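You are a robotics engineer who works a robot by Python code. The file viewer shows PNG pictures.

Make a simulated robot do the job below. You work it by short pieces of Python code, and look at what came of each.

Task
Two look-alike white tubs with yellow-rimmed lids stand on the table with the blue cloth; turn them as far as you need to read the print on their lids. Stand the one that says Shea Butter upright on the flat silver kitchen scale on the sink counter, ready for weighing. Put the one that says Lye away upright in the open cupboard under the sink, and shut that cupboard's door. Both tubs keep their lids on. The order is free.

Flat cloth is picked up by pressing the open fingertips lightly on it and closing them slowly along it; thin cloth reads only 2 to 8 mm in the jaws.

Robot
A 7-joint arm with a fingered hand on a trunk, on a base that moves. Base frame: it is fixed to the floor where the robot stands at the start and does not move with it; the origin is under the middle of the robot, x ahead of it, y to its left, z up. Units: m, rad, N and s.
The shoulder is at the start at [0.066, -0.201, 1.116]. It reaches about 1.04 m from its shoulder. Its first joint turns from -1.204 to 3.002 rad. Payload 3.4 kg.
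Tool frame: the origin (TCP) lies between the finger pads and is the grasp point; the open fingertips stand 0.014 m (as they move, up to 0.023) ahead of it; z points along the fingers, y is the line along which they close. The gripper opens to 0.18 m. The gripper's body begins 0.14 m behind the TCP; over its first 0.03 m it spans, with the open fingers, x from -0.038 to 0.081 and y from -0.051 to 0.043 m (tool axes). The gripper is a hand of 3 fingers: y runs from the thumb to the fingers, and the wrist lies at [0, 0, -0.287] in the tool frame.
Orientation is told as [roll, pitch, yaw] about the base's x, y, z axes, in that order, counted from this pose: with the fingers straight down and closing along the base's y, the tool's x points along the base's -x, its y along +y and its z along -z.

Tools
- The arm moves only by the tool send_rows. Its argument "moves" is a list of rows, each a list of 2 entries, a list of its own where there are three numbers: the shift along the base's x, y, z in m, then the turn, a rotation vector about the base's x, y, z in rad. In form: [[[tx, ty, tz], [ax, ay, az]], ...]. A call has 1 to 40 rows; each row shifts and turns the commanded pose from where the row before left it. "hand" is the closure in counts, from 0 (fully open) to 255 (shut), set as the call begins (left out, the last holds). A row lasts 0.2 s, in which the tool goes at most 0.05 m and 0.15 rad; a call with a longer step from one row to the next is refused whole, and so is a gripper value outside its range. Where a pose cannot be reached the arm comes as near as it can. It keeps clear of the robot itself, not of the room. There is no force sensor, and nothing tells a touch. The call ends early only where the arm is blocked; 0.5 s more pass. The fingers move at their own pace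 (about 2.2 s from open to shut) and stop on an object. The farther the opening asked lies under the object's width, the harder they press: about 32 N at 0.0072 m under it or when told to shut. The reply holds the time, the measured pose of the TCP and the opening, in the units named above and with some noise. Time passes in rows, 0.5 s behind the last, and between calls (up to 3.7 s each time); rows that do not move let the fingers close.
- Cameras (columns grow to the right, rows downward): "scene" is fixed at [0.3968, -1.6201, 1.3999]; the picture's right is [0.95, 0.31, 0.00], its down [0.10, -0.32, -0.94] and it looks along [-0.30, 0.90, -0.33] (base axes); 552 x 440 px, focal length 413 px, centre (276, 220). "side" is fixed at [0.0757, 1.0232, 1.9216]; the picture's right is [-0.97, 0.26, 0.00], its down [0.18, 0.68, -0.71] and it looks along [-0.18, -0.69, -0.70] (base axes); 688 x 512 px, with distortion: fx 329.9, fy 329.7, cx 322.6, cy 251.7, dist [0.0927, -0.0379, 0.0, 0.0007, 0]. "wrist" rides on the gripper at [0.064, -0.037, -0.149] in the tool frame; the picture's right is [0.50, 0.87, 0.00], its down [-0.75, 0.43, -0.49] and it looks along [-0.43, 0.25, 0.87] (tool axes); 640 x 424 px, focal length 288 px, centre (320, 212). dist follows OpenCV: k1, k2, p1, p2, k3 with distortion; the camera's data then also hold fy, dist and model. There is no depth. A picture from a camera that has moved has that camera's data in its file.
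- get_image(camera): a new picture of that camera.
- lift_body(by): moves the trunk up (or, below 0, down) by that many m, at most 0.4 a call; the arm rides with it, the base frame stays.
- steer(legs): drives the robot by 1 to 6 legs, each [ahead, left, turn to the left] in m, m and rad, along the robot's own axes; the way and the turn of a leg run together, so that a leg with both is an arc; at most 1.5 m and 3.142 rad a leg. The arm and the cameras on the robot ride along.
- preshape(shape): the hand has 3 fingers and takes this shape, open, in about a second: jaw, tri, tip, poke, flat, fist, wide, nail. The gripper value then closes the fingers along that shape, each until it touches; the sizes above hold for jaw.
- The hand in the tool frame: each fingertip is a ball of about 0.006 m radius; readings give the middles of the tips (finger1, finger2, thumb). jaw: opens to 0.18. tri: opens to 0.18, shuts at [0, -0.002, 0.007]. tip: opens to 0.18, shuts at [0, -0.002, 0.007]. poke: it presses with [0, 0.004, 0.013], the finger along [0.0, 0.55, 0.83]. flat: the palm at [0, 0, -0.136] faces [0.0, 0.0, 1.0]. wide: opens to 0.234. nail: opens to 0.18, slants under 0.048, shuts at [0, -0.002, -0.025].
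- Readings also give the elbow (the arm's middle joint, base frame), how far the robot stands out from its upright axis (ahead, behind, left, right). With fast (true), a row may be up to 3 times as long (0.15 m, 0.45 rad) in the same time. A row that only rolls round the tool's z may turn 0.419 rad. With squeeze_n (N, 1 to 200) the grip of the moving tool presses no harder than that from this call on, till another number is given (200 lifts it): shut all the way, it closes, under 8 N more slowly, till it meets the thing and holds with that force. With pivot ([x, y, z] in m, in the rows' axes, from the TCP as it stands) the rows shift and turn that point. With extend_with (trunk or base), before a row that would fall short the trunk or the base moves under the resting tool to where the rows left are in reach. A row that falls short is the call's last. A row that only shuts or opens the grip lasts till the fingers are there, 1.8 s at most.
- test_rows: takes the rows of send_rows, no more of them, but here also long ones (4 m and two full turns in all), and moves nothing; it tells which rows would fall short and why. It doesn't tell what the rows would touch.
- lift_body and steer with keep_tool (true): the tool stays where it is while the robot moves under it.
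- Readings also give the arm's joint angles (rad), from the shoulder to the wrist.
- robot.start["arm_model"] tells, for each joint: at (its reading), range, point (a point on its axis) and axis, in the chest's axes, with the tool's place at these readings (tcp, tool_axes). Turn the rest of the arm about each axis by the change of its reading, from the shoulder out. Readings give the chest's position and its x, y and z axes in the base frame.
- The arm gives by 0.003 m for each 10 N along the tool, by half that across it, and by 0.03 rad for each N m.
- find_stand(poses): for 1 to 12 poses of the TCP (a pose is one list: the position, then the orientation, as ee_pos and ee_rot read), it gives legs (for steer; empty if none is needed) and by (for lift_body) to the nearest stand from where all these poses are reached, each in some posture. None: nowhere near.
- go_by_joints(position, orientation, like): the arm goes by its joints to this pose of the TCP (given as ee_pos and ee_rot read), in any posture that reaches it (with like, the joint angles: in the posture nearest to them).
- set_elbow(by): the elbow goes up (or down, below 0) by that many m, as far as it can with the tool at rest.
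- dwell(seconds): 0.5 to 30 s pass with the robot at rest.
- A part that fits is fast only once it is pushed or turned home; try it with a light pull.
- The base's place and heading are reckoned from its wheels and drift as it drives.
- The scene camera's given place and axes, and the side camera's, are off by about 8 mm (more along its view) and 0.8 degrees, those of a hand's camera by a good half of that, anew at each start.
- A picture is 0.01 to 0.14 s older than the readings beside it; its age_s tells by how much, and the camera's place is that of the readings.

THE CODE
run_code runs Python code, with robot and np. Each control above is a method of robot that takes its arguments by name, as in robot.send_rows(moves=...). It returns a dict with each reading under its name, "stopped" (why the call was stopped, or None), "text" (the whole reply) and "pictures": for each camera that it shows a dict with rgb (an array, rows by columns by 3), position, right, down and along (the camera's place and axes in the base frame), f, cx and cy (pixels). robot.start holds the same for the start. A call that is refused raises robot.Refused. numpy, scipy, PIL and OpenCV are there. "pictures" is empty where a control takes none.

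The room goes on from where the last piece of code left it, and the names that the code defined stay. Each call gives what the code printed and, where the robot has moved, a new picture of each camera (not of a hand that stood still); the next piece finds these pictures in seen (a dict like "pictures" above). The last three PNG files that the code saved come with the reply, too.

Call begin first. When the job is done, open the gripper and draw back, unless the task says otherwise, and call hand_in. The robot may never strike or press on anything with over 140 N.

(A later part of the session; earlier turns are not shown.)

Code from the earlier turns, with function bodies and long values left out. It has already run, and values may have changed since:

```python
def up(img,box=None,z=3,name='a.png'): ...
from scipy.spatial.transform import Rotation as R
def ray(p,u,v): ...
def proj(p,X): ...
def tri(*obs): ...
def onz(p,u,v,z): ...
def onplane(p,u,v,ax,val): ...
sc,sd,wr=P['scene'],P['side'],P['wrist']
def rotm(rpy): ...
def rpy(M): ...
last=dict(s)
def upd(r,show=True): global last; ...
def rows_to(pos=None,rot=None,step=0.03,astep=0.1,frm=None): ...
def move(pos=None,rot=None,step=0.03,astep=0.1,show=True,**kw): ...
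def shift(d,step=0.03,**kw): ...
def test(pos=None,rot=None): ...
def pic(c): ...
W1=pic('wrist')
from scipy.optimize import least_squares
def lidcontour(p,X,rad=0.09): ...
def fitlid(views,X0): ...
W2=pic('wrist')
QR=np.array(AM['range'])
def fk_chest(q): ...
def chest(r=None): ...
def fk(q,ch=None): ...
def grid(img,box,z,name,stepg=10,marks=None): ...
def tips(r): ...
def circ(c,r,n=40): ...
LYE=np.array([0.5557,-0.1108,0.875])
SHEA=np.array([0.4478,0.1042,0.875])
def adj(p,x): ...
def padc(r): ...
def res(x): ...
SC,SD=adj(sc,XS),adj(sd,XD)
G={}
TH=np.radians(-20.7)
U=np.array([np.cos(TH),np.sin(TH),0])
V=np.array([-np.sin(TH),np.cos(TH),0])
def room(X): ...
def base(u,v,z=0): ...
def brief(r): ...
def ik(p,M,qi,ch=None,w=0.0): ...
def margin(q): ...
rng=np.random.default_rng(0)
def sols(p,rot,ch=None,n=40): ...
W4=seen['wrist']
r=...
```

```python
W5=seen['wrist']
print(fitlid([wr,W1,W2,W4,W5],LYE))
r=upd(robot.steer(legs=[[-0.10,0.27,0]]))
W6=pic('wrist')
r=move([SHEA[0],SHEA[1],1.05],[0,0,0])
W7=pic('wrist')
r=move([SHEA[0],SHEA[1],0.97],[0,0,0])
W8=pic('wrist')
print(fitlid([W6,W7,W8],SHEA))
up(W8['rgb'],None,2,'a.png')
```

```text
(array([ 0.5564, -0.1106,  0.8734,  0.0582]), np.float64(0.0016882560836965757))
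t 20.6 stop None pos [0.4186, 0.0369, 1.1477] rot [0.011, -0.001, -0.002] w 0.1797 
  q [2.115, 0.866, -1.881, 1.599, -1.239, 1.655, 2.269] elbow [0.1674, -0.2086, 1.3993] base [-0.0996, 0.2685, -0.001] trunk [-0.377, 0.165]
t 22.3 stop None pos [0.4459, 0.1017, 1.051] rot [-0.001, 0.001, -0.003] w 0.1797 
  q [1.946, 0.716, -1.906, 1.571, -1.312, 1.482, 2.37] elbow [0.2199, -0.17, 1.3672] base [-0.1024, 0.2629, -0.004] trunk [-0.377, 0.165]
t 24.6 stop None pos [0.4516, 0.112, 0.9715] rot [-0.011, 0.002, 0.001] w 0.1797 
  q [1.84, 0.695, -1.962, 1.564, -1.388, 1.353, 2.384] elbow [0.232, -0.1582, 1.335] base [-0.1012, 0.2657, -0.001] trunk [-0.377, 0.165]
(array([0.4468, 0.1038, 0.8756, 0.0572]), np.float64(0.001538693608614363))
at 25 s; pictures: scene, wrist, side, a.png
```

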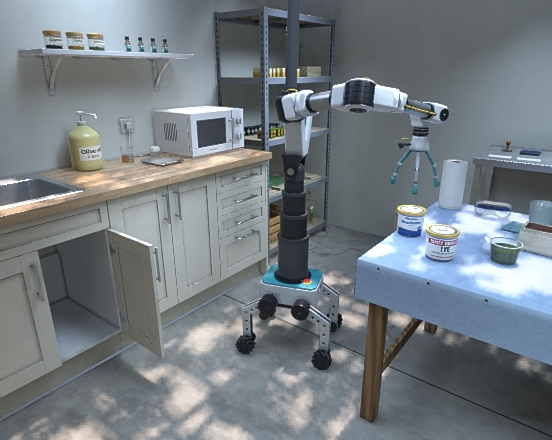

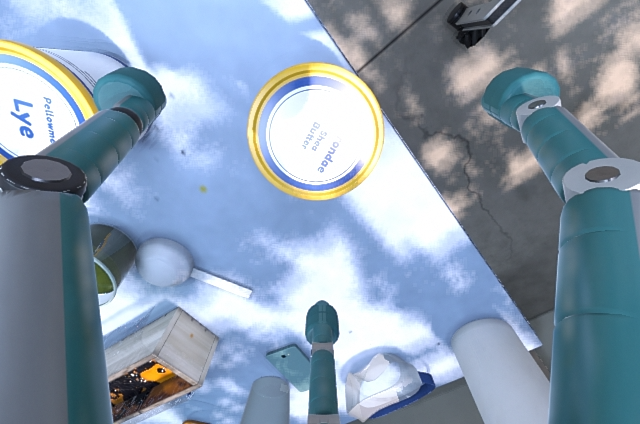

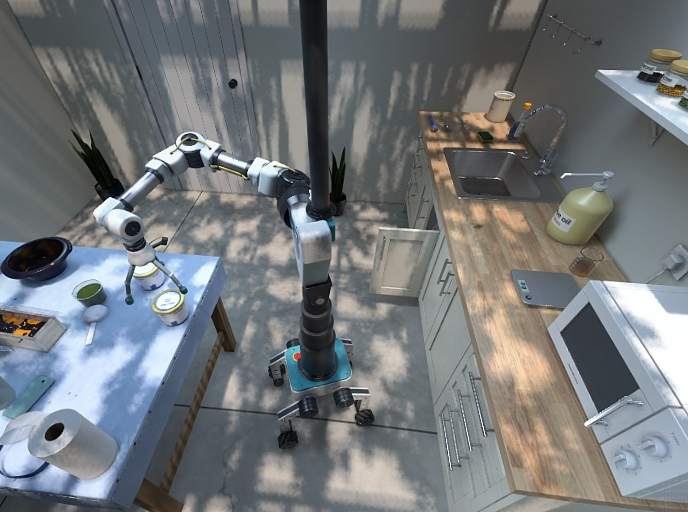

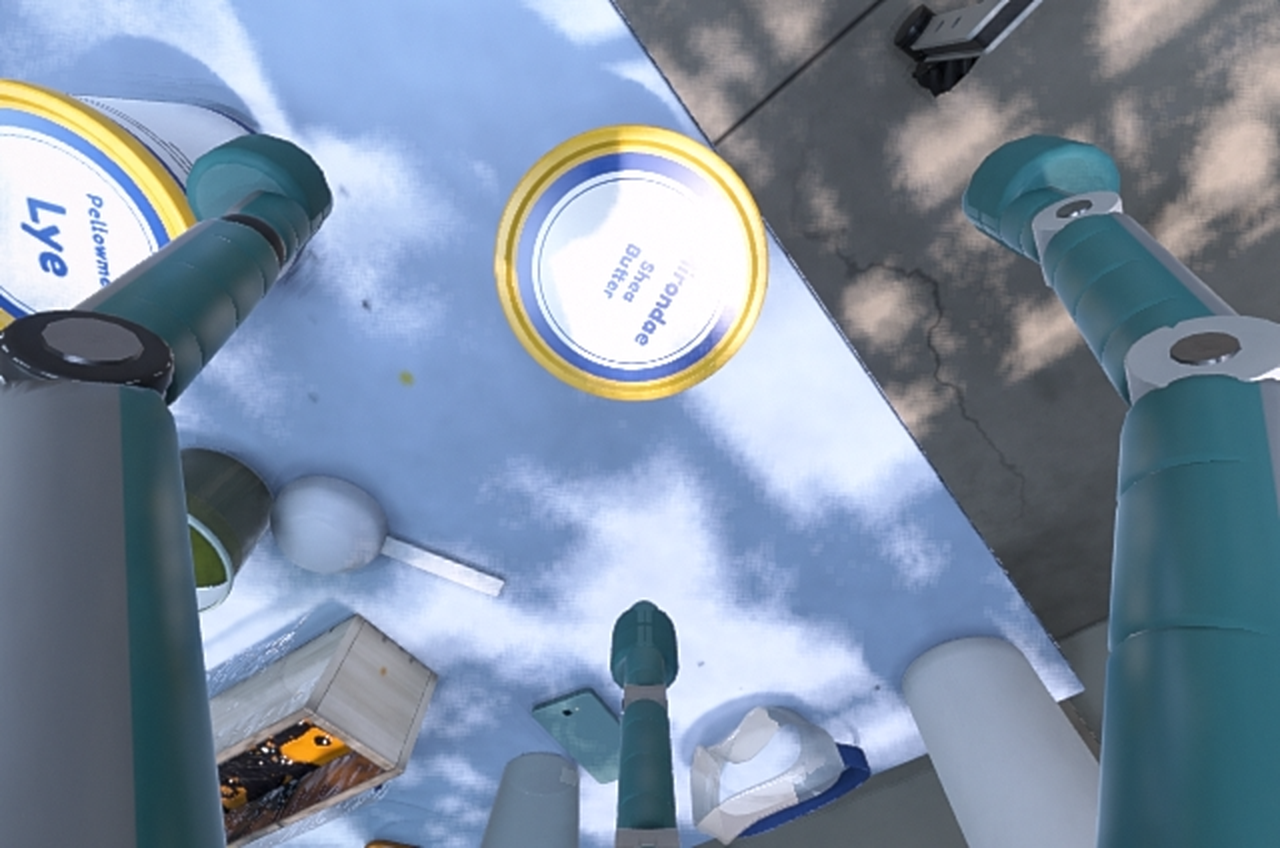

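```python
r=upd(robot.preshape(shape='tri')); print(r['fingertips'])
r=upd(robot.send_rows(moves=[[[0,0,0],[0,0,0]]]*3,hand=105)); print(r['fingertips'])
r=upd(robot.dwell(seconds=1.5)); print(r['fingertips'])
S=pic('scene'); W9=pic('wrist')
grid(S['rgb'],(380,130,460,245),10,'a.png')
print(fitlid([W6,W7,W8],SHEA))
```

```text
t 25.5 stop None pos [0.4515, 0.1095, 0.9705] rot [-0.011, 0.002, -0.001] w 0.1797 
  q [1.84, 0.693, -1.962, 1.564, -1.388, 1.353, 2.386] elbow [0.234, -0.1562, 1.3355] base [-0.1012, 0.2654, -0.001] trunk [-0.377, 0.165]
[[0.0833, 0.048, 0.007], [-0.0831, 0.0478, 0.007], [-0.0006, -0.096, 0.0066]]
t 28.4 stop None pos [0.4508, 0.1145, 0.9719] rot [-0.011, 0.002, -0.001] w 0.1049 
  q [1.84, 0.686, -1.96, 1.564, -1.388, 1.354, 2.391] elbow [0.2349, -0.1528, 1.3345] base [-0.1012, 0.2652, -0.001] trunk [-0.377, 0.165]
[[0.0512, 0.0307, 0.007], [-0.0515, 0.0306, 0.0066], [-0.0004, -0.0589, 0.0072]]
t 29.9 stop None pos [0.451, 0.1146, 0.9719] rot [-0.011, 0.002, -0.001] w 0.1049 
  q [1.84, 0.686, -1.958, 1.564, -1.386, 1.354, 2.391] elbow [0.2349, -0.1528, 1.3345] base [-0.1012, 0.2652, -0.001] trunk [-0.377, 0.165]
[[0.0512, 0.0307, 0.007], [-0.0515, 0.0306, 0.0066], [-0.0004, -0.0589, 0.0072]]
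(array([0.4468, 0.1038, 0.8756, 0.0572]), np.float64(0.001538693608614363))
at 30 s; pictures: scene, wrist, side, a.png
```

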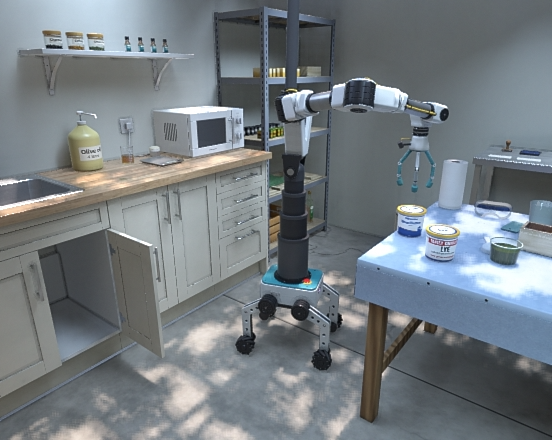

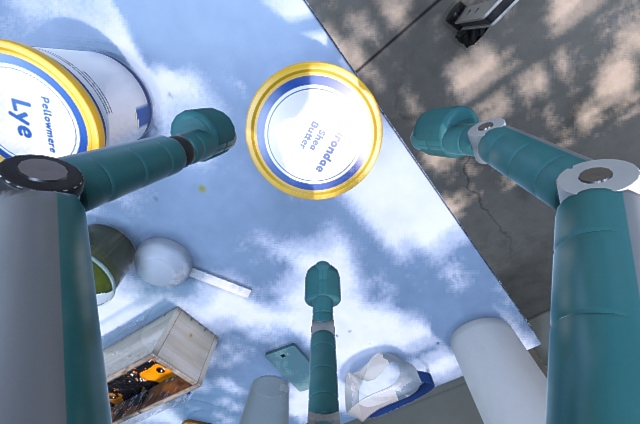

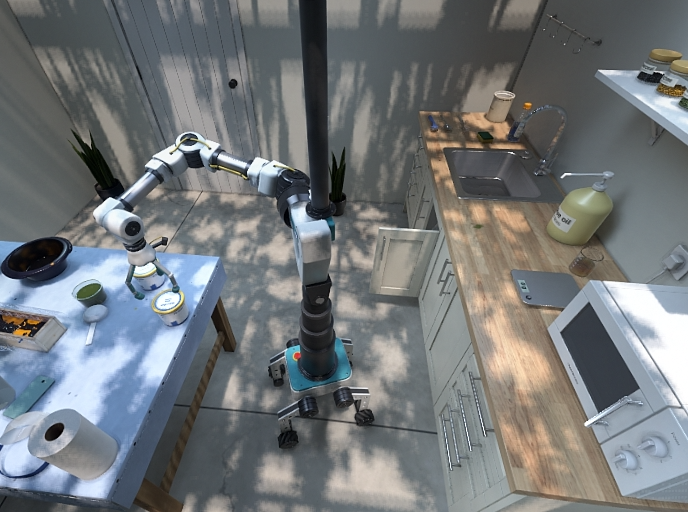

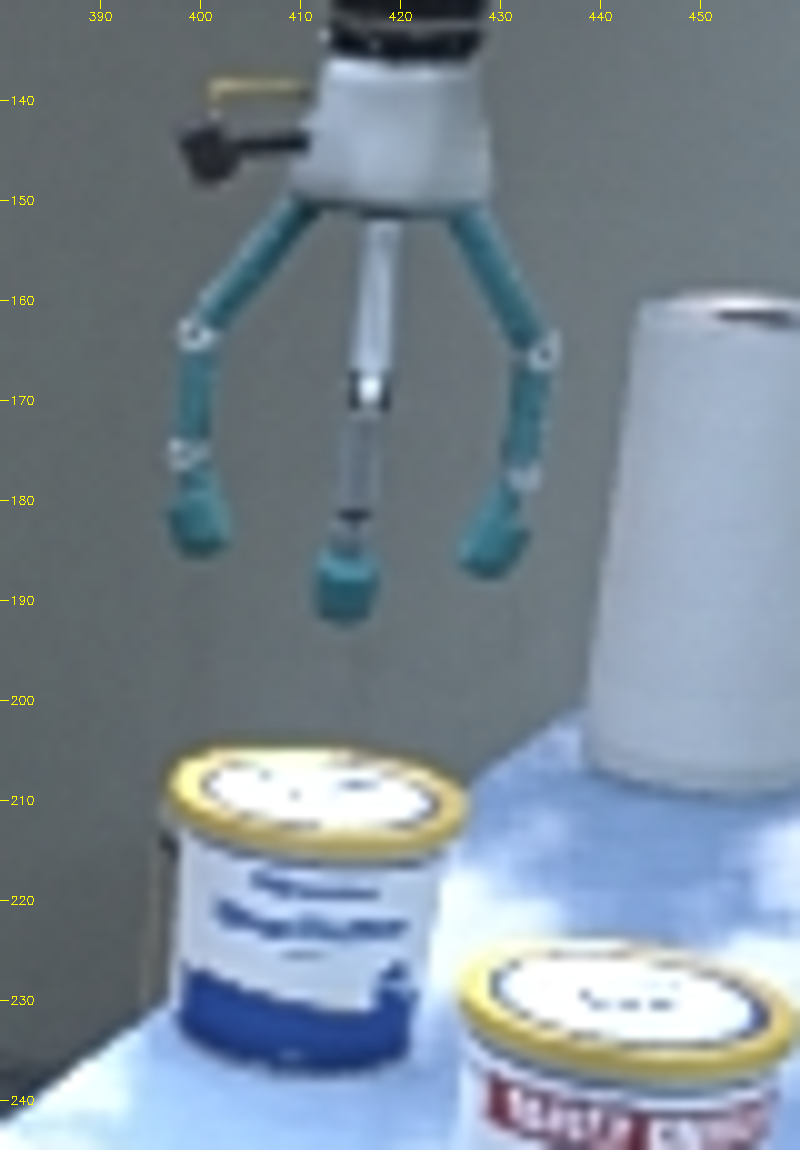

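```python
def fitlid1(p,X0,rad=0.058,z=None):
    c=lidcontour(p,X0)
    def res(x):
        zz=x[2] if z is None else z
        return np.array([np.hypot(*(onz(p,u+.5,v+.5,zz)[:2]-x[:2]))-(rad if z is None else x[2]) for u,v in c])
    o=least_squares(res,[X0[0],X0[1],X0[2] if z is None else rad],loss='soft_l1',f_scale=0.001)
    return o.x,np.std(o.fun)
r=upd(robot.send_rows(moves=[[[0,0,0],[0,0,0]]],hand=0))
W=pic('wrist'); x,e=fitlid1(W,SHEA,z=0.8755); print(x,e,fitlid1(W,SHEA))
r=move([x[0],x[1],0.92],[0,0,0],step=0.015)
r=upd(robot.dwell(seconds=1))
W=pic('wrist'); x,e=fitlid1(W,SHEA,z=0.8755); print(x,e,fitlid1(W,SHEA))
print('offset',x[:2]-np.array(last['ee_pos'][:2]))
grid(W['rgb'],(0,0,640,424),2,'a.png',stepg=50,marks=np.vstack([proj(W,circ([*last['ee_pos'][:2],0.8755],0.058)),proj(W,tips(last))]))
```

```text
t 31.0 stop None pos [0.451, 0.1146, 0.972] rot [-0.011, 0.002, -0.001] w 0.1798 
  q [1.84, 0.686, -1.958, 1.564, -1.386, 1.354, 2.391] elbow [0.2349, -0.1528, 1.3345] base [-0.1012, 0.2652, -0.001] trunk [-0.377, 0.165]
[0.4474 0.105  0.0578] 0.00037104169799893026 (array([0.4476, 0.1051, 0.8749]), np.float64(0.0003720142345150264))
t 32.4 stop None pos [0.446, 0.1068, 0.9216] rot [0.002, -0.004, -0.002] w 0.1798 
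  q [1.765, 0.71, -1.979, 1.581, -1.445, 1.272, 2.398] elbow [0.2352, -0.1635, 1.3117] base [-0.1012, 0.2652, -0.001] trunk [-0.377, 0.165]
t 33.4 stop None pos [0.4459, 0.1067, 0.9213] rot [0.002, -0.004, -0.002] w 0.1798 
  q [1.765, 0.71, -1.979, 1.581, -1.445, 1.271, 2.398] elbow [0.2352, -0.1635, 1.3117] base [-0.1012, 0.2652, -0.001] trunk [-0.377, 0.165]
[0.4478 0.1056 0.058 ] 0.00024011127706935131 (array([0.4478, 0.1057, 0.8753]), np.float64(0.00024030800896636054))
offset [ 0.0019 -0.0011]
at 33 s; pictures: scene, wrist, side, a.png
```

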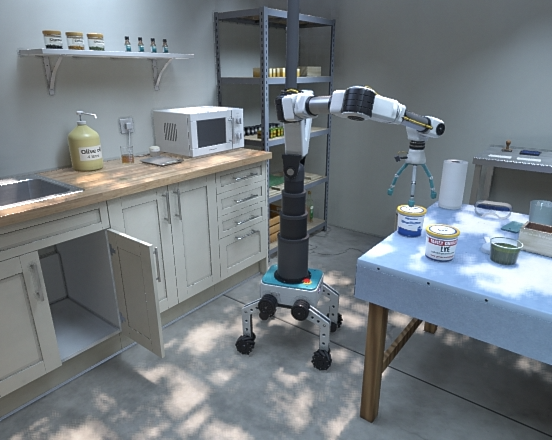

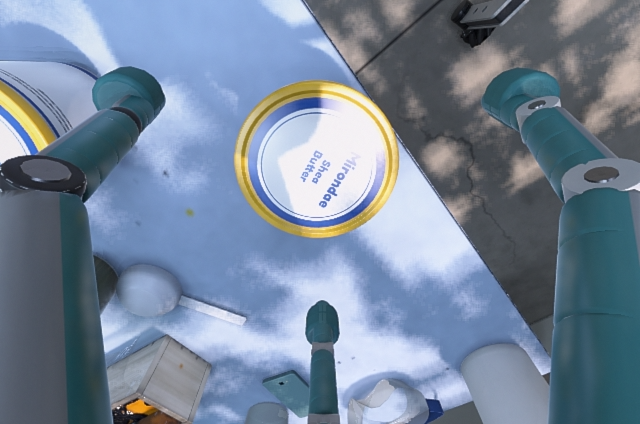

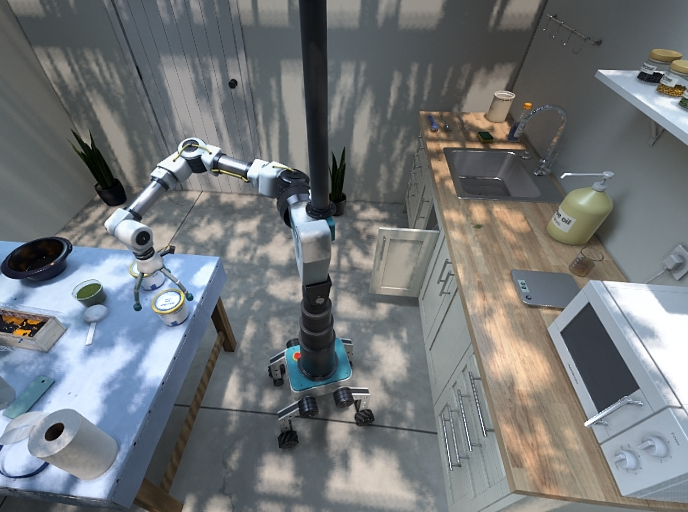

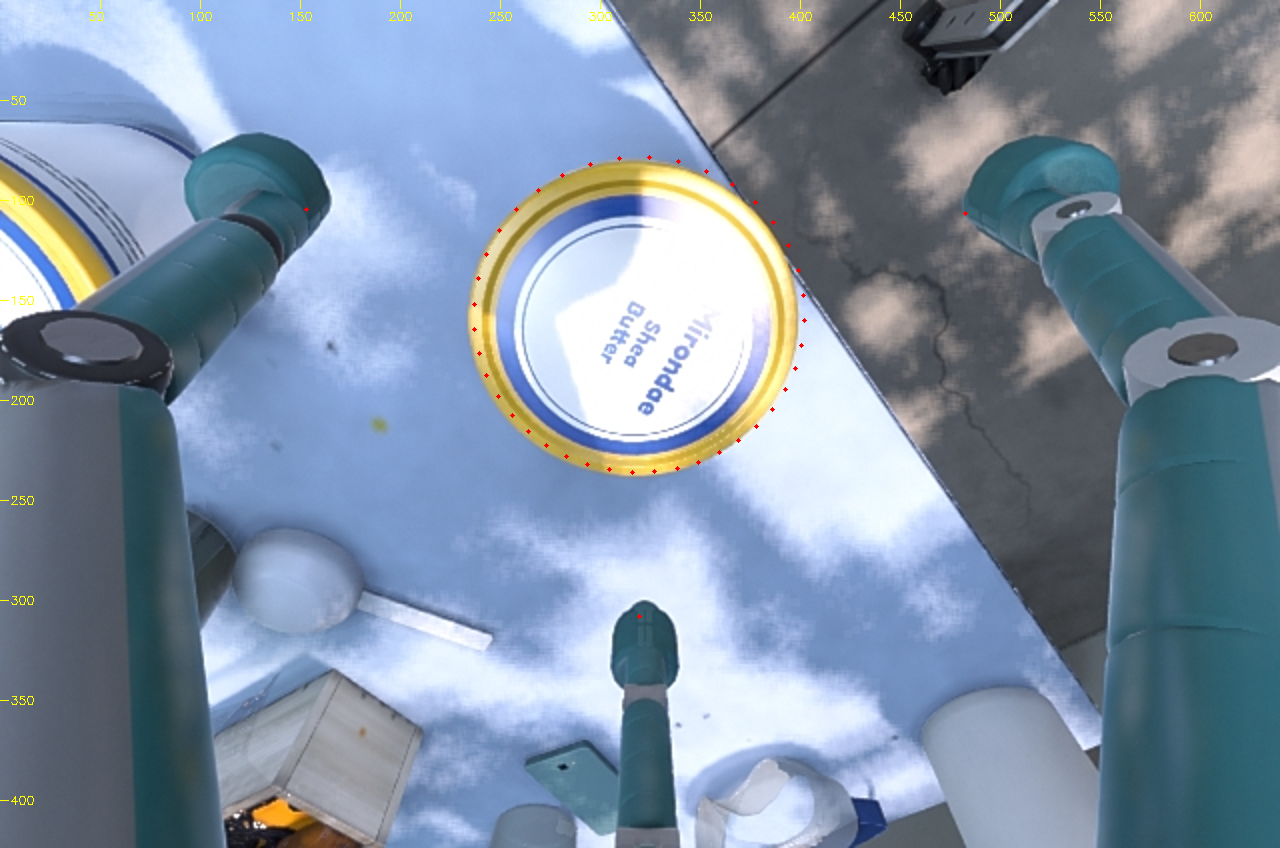

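```python
r=move([0.449,0.1035,0.838],[0,0,0],step=0.012)
W=pic('wrist'); S=pic('scene')
grid(S['rgb'],(380,160,460,260),10,'a.png')
r=upd(robot.send_rows(moves=[[[0,0,0],[0,0,0]]]*6,hand=85))
W=pic('wrist'); up(W['rgb'],None,2,'b.png'); print(fitlid1(W,SHEA),r['fingertips'])
```

```text
t 35.3 stop None pos [0.4474, 0.1045, 0.8368] rot [0.001, 0.002, 0.005] w 0.1798 
  q [1.602, 0.67, -2.002, 1.489, -1.527, 1.148, 2.37] elbow [0.2443, -0.1482, 1.2688] base [-0.1012, 0.2652, -0.001] trunk [-0.377, 0.165]
t 38.3 stop None pos [0.4473, 0.1042, 0.8364] rot [0.002, 0.0, 0.005] w 0.1201 
  q [1.6, 0.67, -2.002, 1.489, -1.527, 1.147, 2.37] elbow [0.2426, -0.1497, 1.271] base [-0.1012, 0.2652, -0.001] trunk [-0.387, 0.155]
(array([0.4471, 0.1048, 0.8771]), np.float64(0.0008209862082225465)) [[0.0568, 0.0332, 0.0079], [-0.0567, 0.0323, 0.0061], [0.0009, -0.0659, 0.0087]]
at 38 s; pictures: scene, wrist, side, a.png, b.png
```

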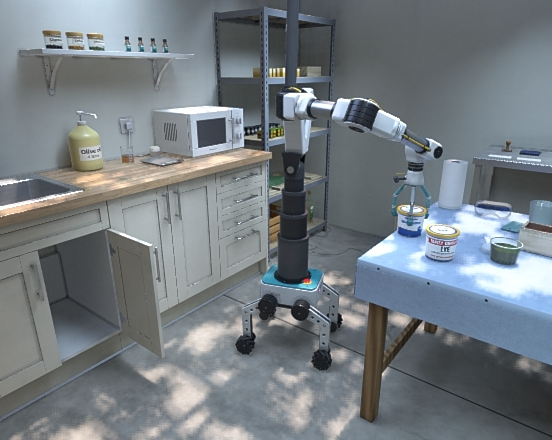

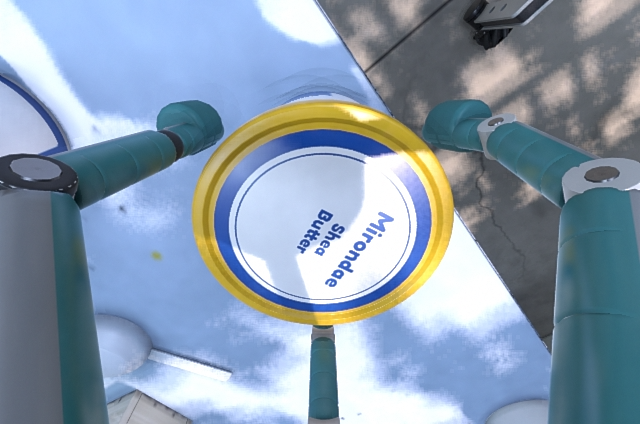

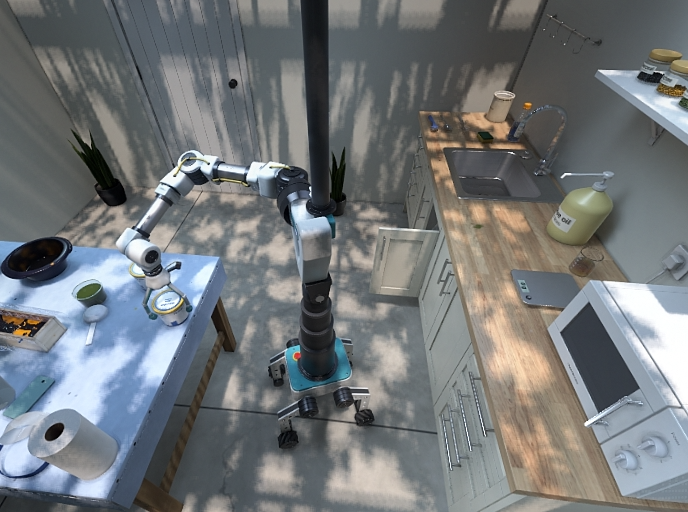

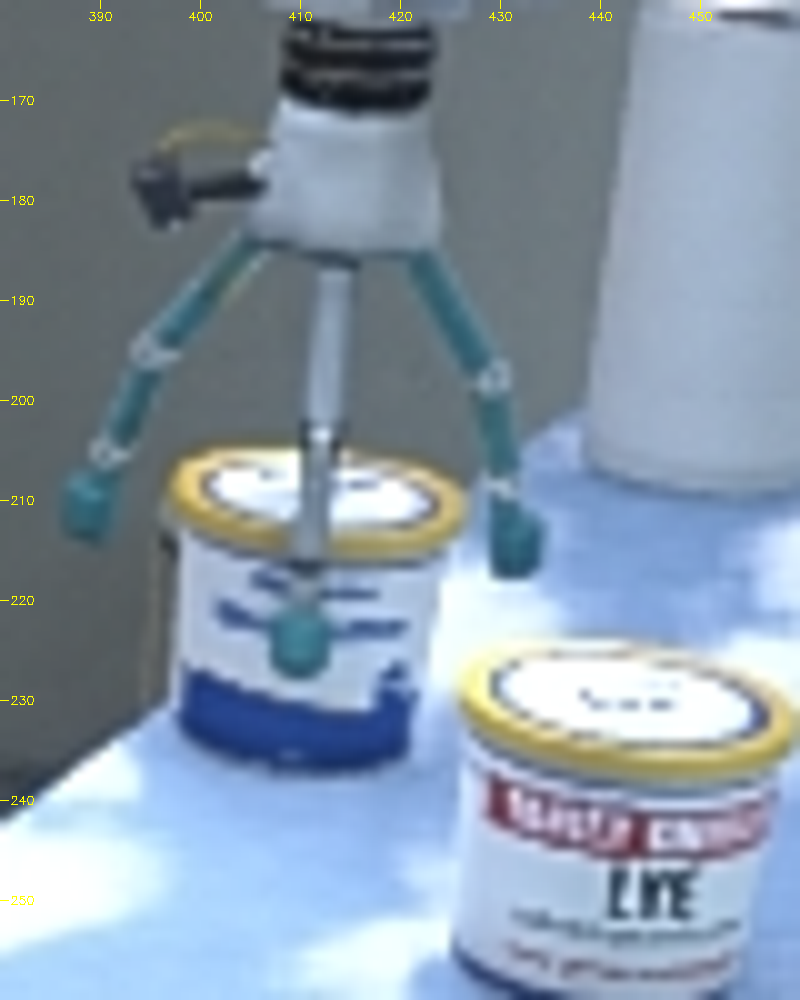

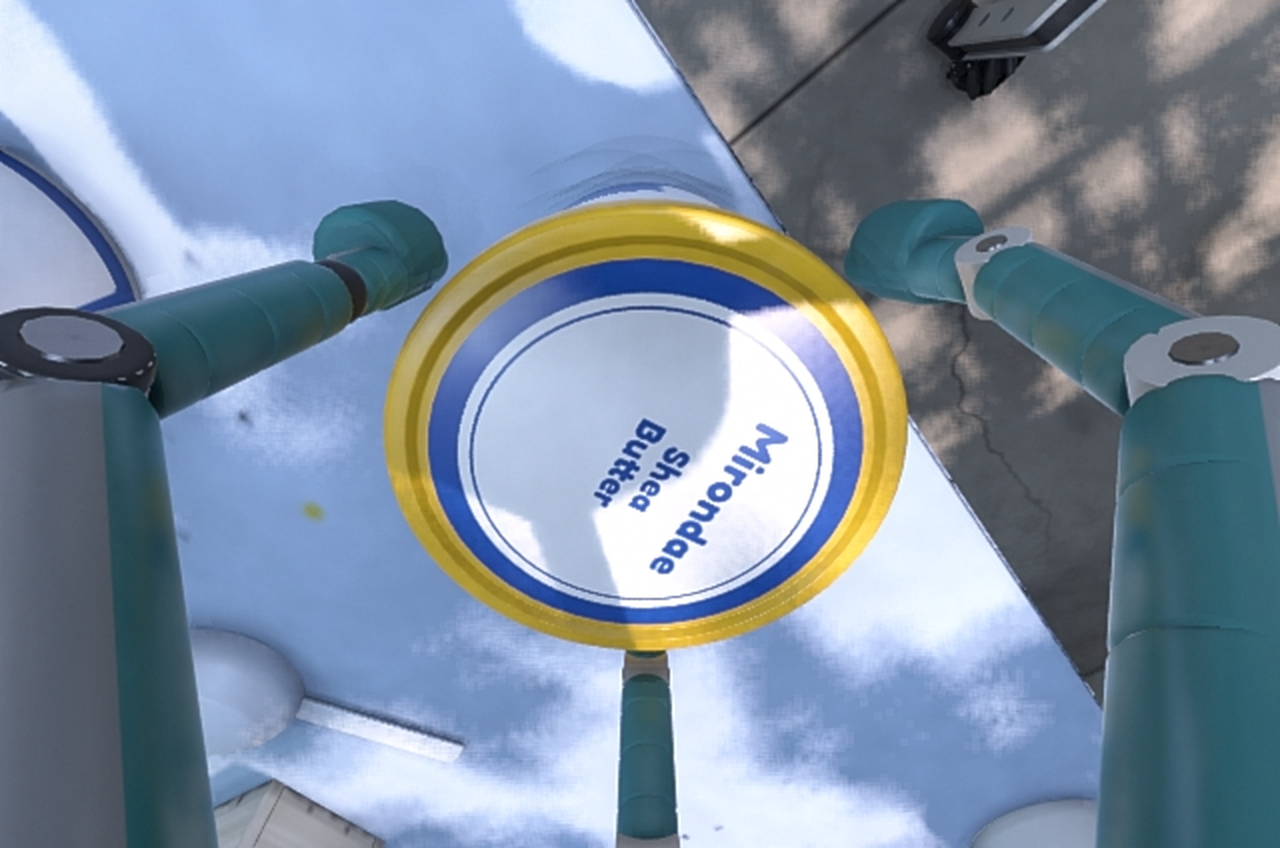

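```python
Z=[[0,0,0],[0,0,0]]
r=upd(robot.send_rows(moves=[Z]*4,hand=255,squeeze_n=22)); print(r['fingertips'])
def intool(W,r):
    x,e=fitlid1(W,np.array(r['ee_pos'])+[0,0,0.04]); return rotm(r['ee_rot']).T@(x-np.array(r['ee_pos'])),e
Wg=pic('wrist'); Lg=last; print(intool(Wg,last))
r=shift([0,0,0.03],step=0.008); print(r['fingertips'])
W=pic('wrist'); print(intool(W,last))
S=pic('scene'); grid(S['rgb'],(380,160,460,260),10,'a.png')
```

```text
t 40.4 stop None pos [0.4475, 0.1025, 0.8352] rot [0.002, 0.0, 0.005] w 0.095 
  q [1.6, 0.672, -2.002, 1.489, -1.527, 1.147, 2.37] elbow [0.242, -0.15, 1.2711] base [-0.1013, 0.2652, -0.001] trunk [-0.387, 0.155]
[[0.0445, 0.0266, 0.0072], [-0.0513, 0.0322, 0.0079], [-0.0001, -0.0512, 0.006]]
(array([-0.0005,  0.0028, -0.0427]), np.float64(0.00030272237814552504))
t 41.7 stop None pos [0.4482, 0.1029, 0.8675] rot [0.001, 0.002, 0.005] w 0.095 
  q [1.646, 0.695, -1.97, 1.524, -1.511, 1.21, 2.372] elbow [0.2392, -0.1606, 1.2821] base [-0.1012, 0.2652, -0.001] trunk [-0.379, 0.163]
[[0.0445, 0.0266, 0.0072], [-0.0513, 0.0322, 0.0079], [-0.0001, -0.0512, 0.006]]
(array([ 0.0001,  0.0022, -0.0423]), np.float64(0.0002427024156655842))
at 42 s; pictures: scene, wrist, side, a.png
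```

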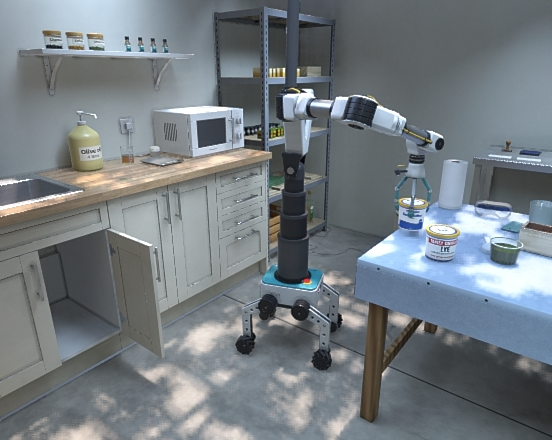

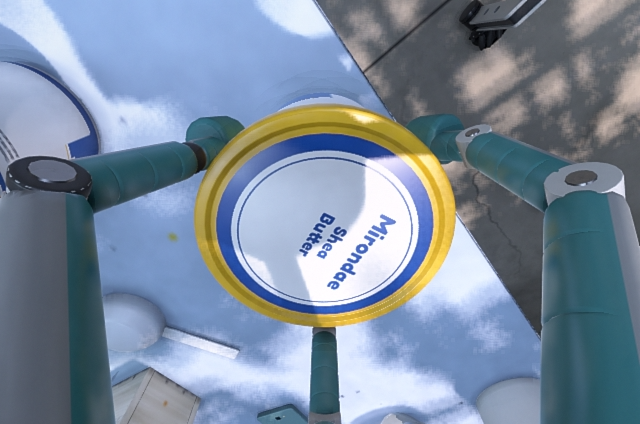

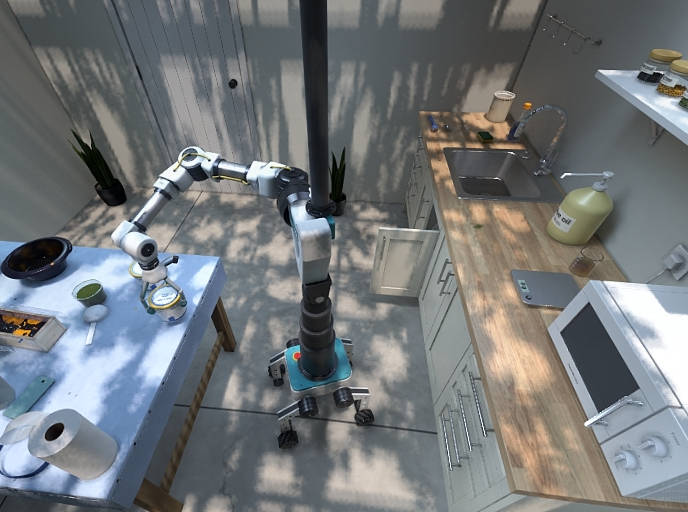

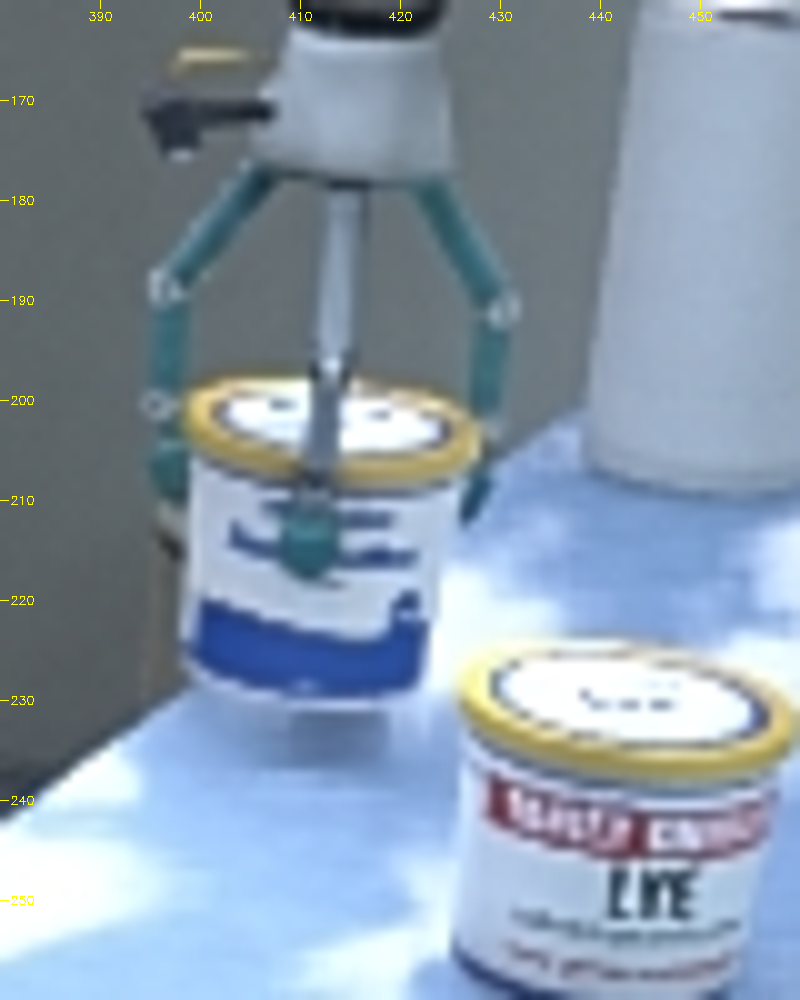

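```python
X,e=tri((SC,84/2.5,128/2.5),(SD,1311/2.2,157/2.2)); print('shelf front-left',room(X),e)
print('shelf',room(onz(SC,485/2.5,137/2.5,X[2])),room(onz(SD,1513/2.2,305/2.2,X[2])))
for u,v in [(806,448),(868,612),(1105,468),(1075,637)]: print('scale',room(onz(SD,350+u/5,180+v/5,0.93)))
r=move([0.44,0.06,1.12],[0,0,0],step=0.025)
def leg_to(x,y,h):
    bx,by,bh=last['robot x, y, heading']; d=np.array([x-bx,y-by]); c,s_=np.cos(bh),np.sin(bh)
    return [c*d[0]+s_*d[1],-s_*d[0]+c*d[1],(h-bh+np.pi)%(2*np.pi)-np.pi]
r=upd(robot.steer(legs=[[0,0,-1.5]]))
W=pic('wrist'); print(intool(W,last))
```

```text
shelf front-left [-1.1116 -0.4715  1.4986] [0.0009 0.0009]
shelf [-0.8499  0.2257  1.4986] [-1.1101  0.0427  1.4986]
scale [-0.9251 -0.0021  0.93  ]
scale [-0.9214  0.157   0.93  ]
scale [-1.1391 -0.0062  0.93  ]
scale [-1.054   0.1622  0.93  ]
t 44.5 stop None pos [0.4404, 0.0588, 1.1179] rot [-0.002, -0.001, 0.0] w 0.0948 
  q [1.983, 0.82, -1.798, 1.56, -1.316, 1.637, 2.288] elbow [0.1899, -0.1935, 1.3797] base [-0.1013, 0.2652, -0.001] trunk [-0.375, 0.167]
t 48.5 stop None pos [-0.2669, -0.2871, 1.1179] rot [-0.001, 0.001, -1.493] w 0.0944 
  q [1.983, 0.819, -1.798, 1.56, -1.316, 1.637, 2.29] elbow [-0.536, -0.0619, 1.3763] base [-0.1032, 0.2696, -1.496] trunk [-0.382, 0.161]
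(array([-0.0029,  0.0019, -0.0416]), np.float64(0.00032860565802475734))
at 49 s; pictures: scene, wrist, side
```

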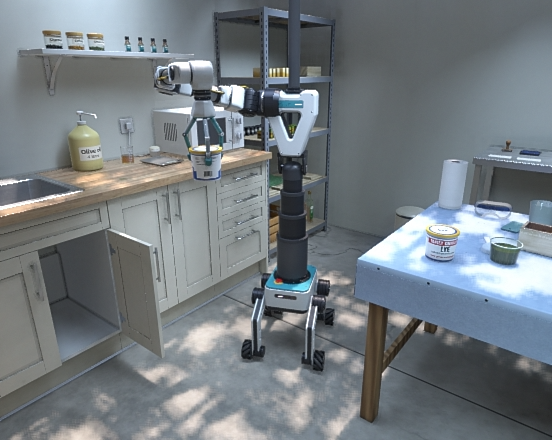

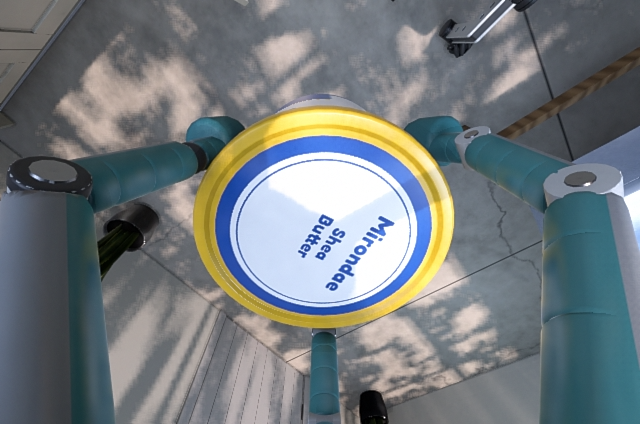

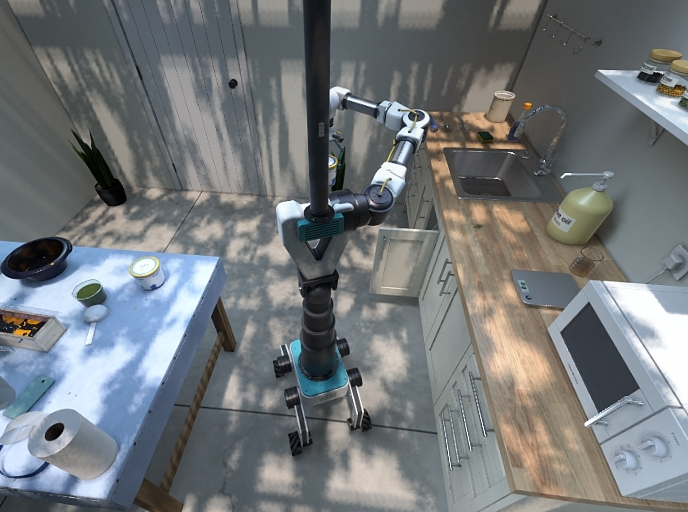

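```python
r=upd(robot.steer(legs=[[0,0,-1.52]]))
r=shift([0,0,-0.04],step=0.02)
b=base(-0.30,0.12); lg=leg_to(b[0],b[1],-3.02); print(lg)
r=upd(robot.steer(legs=[[lg[0],lg[1],0]]))
r=upd(robot.dwell(seconds=2)); print(r['text'])
print(room(last['ee_pos']),room(last['elbow']))
W=pic('wrist'); print(intool(W,last)); Wa=W; La=last
up(W['rgb'],None,2,'a.png')
```

```text
t 52.5 stop None pos [-0.6697, 0.383, 1.1175] rot [-0.002, 0.001, -2.976] w 0.0943 
  q [1.983, 0.819, -1.798, 1.559, -1.316, 1.637, 2.29] elbow [-0.468, 0.6713, 1.3768] base [-0.1001, 0.2671, -2.979] trunk [-0.381, 0.161]
t 54.3 stop None pos [-0.6674, 0.3855, 1.0783] rot [-0.002, 0.001, -2.976] w 0.0942 
  q [1.925, 0.838, -1.812, 1.593, -1.356, 1.578, 2.3] elbow [-0.469, 0.6793, 1.3611] base [-0.1003, 0.267, -2.978] trunk [-0.375, 0.167]
[np.float64(0.14400701278614597), np.float64(0.025592410271577905), -0.041999999999999815]
t 56.6 stop None pos [-0.8063, 0.3407, 1.0775] rot [0.001, 0.0, -2.979] w 0.0946 
  q [1.925, 0.84, -1.813, 1.593, -1.356, 1.578, 2.3] elbow [-0.6043, 0.6335, 1.3592] base [-0.2387, 0.2177, -2.979] trunk [-0.381, 0.161]
t 58.6 stop None pos [-0.8057, 0.338, 1.0762] rot [-0.001, 0.001, -2.977] w 0.094 
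  q [1.925, 0.84, -1.813, 1.595, -1.358, 1.578, 2.3] elbow [-0.6043, 0.6335, 1.3592] base [-0.2387, 0.2176, -2.979] trunk [-0.381, 0.161]
t: 58.6
ee_pos: [-0.8057, 0.338, 1.0762]
ee_rot: [-0.001, 0.001, -2.977]
gripper_width: 0.094
shape: tri
fingertips: [[0.0423, 0.0262, 0.0066], [-0.053, 0.0313, 0.0068], [-0.0002, -0.0511, 0.0066]]
joint angles: [1.925, 0.84, -1.813, 1.595, -1.358, 1.578, 2.3]
elbow: [-0.6043, 0.6335, 1.3592]
trunk travel left (down, up): [-0.381, 0.161]
robot x, y, heading: [-0.2387, 0.2176, -2.979]
stands out: [0.631, 0.28, 0.267, 0.552]
chest position: [-0.2491, 0.2219, 1.275]
chest axes: [[-0.9864, -0.1627, -0.0249], [0.1626, -0.9867, 0.0046], [-0.0253, 0.0005, 0.9997]]
[-0.8732  0.0314  1.0762] [-0.7892  0.379   1.3592]
(array([-0.0026, -0.0014, -0.0507]), np.float64(0.005023238975842809))
at 59 s; pictures: scene, wrist, side, a.png
```

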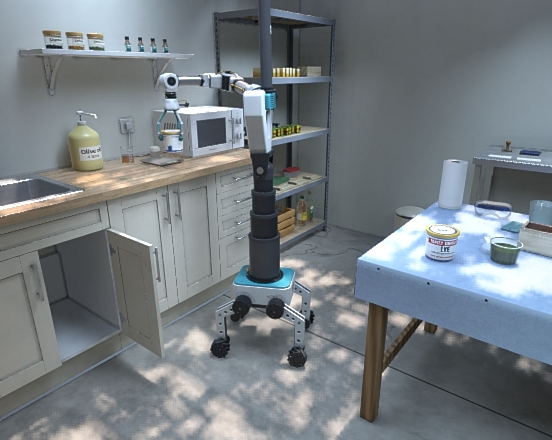

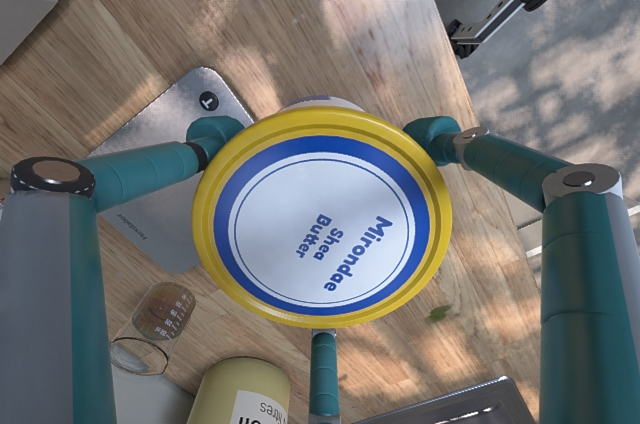

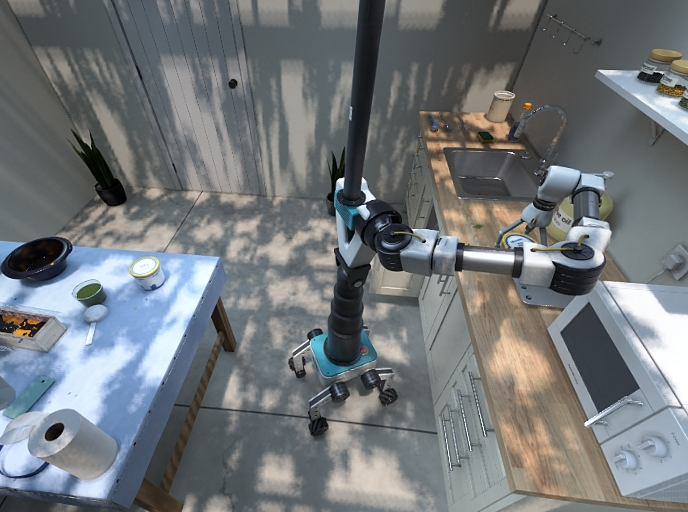

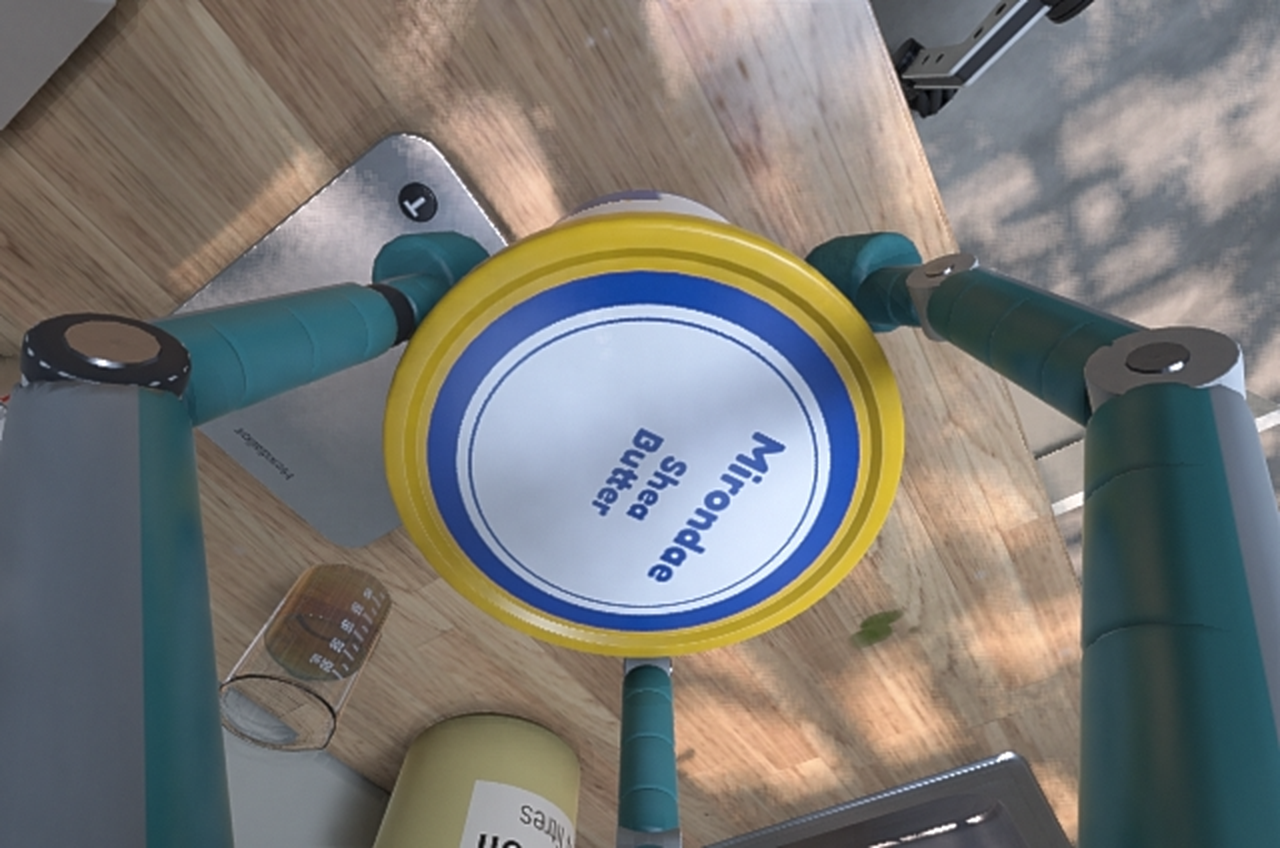

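```python
yaw=-2.977
r=move(base(-0.78,0.03,1.08),[0,0,yaw],step=0.02); r=upd(robot.dwell(seconds=1),False)
Wb=pic('wrist')
r=move(base(-0.88,-0.09,1.08),[0,0,yaw],step=0.02); r=upd(robot.dwell(seconds=1),False)
Wc=pic('wrist')
grid(Wa['rgb'],(0,0,320,320),4,'a.png',stepg=20);grid(Wb['rgb'],(0,0,320,320),4,'b.png',stepg=20);grid(Wc['rgb'],(0,0,320,320),4,'c.png',stepg=20)
```

```text
t 60.2 stop None pos [-0.7184, 0.3037, 1.0816] rot [-0.001, -0.001, -2.977] w 0.094 
  q [1.951, 0.855, -1.778, 1.862, -1.337, 1.571, 2.553] elbow [-0.5977, 0.6359, 1.3639] base [-0.2387, 0.2175, -2.979] trunk [-0.375, 0.167]
t 63.6 stop None pos [-0.8573, 0.2272, 1.0795] rot [0.001, 0.001, -2.977] w 0.094 
  q [1.876, 0.529, -1.772, 1.288, -1.33, 1.585, 2.306] elbow [-0.6589, 0.5229, 1.3573] base [-0.2387, 0.2176, -2.979] trunk [-0.375, 0.167]
at 65 s; pictures: scene, wrist, side, a.png, b.png, c.png
```

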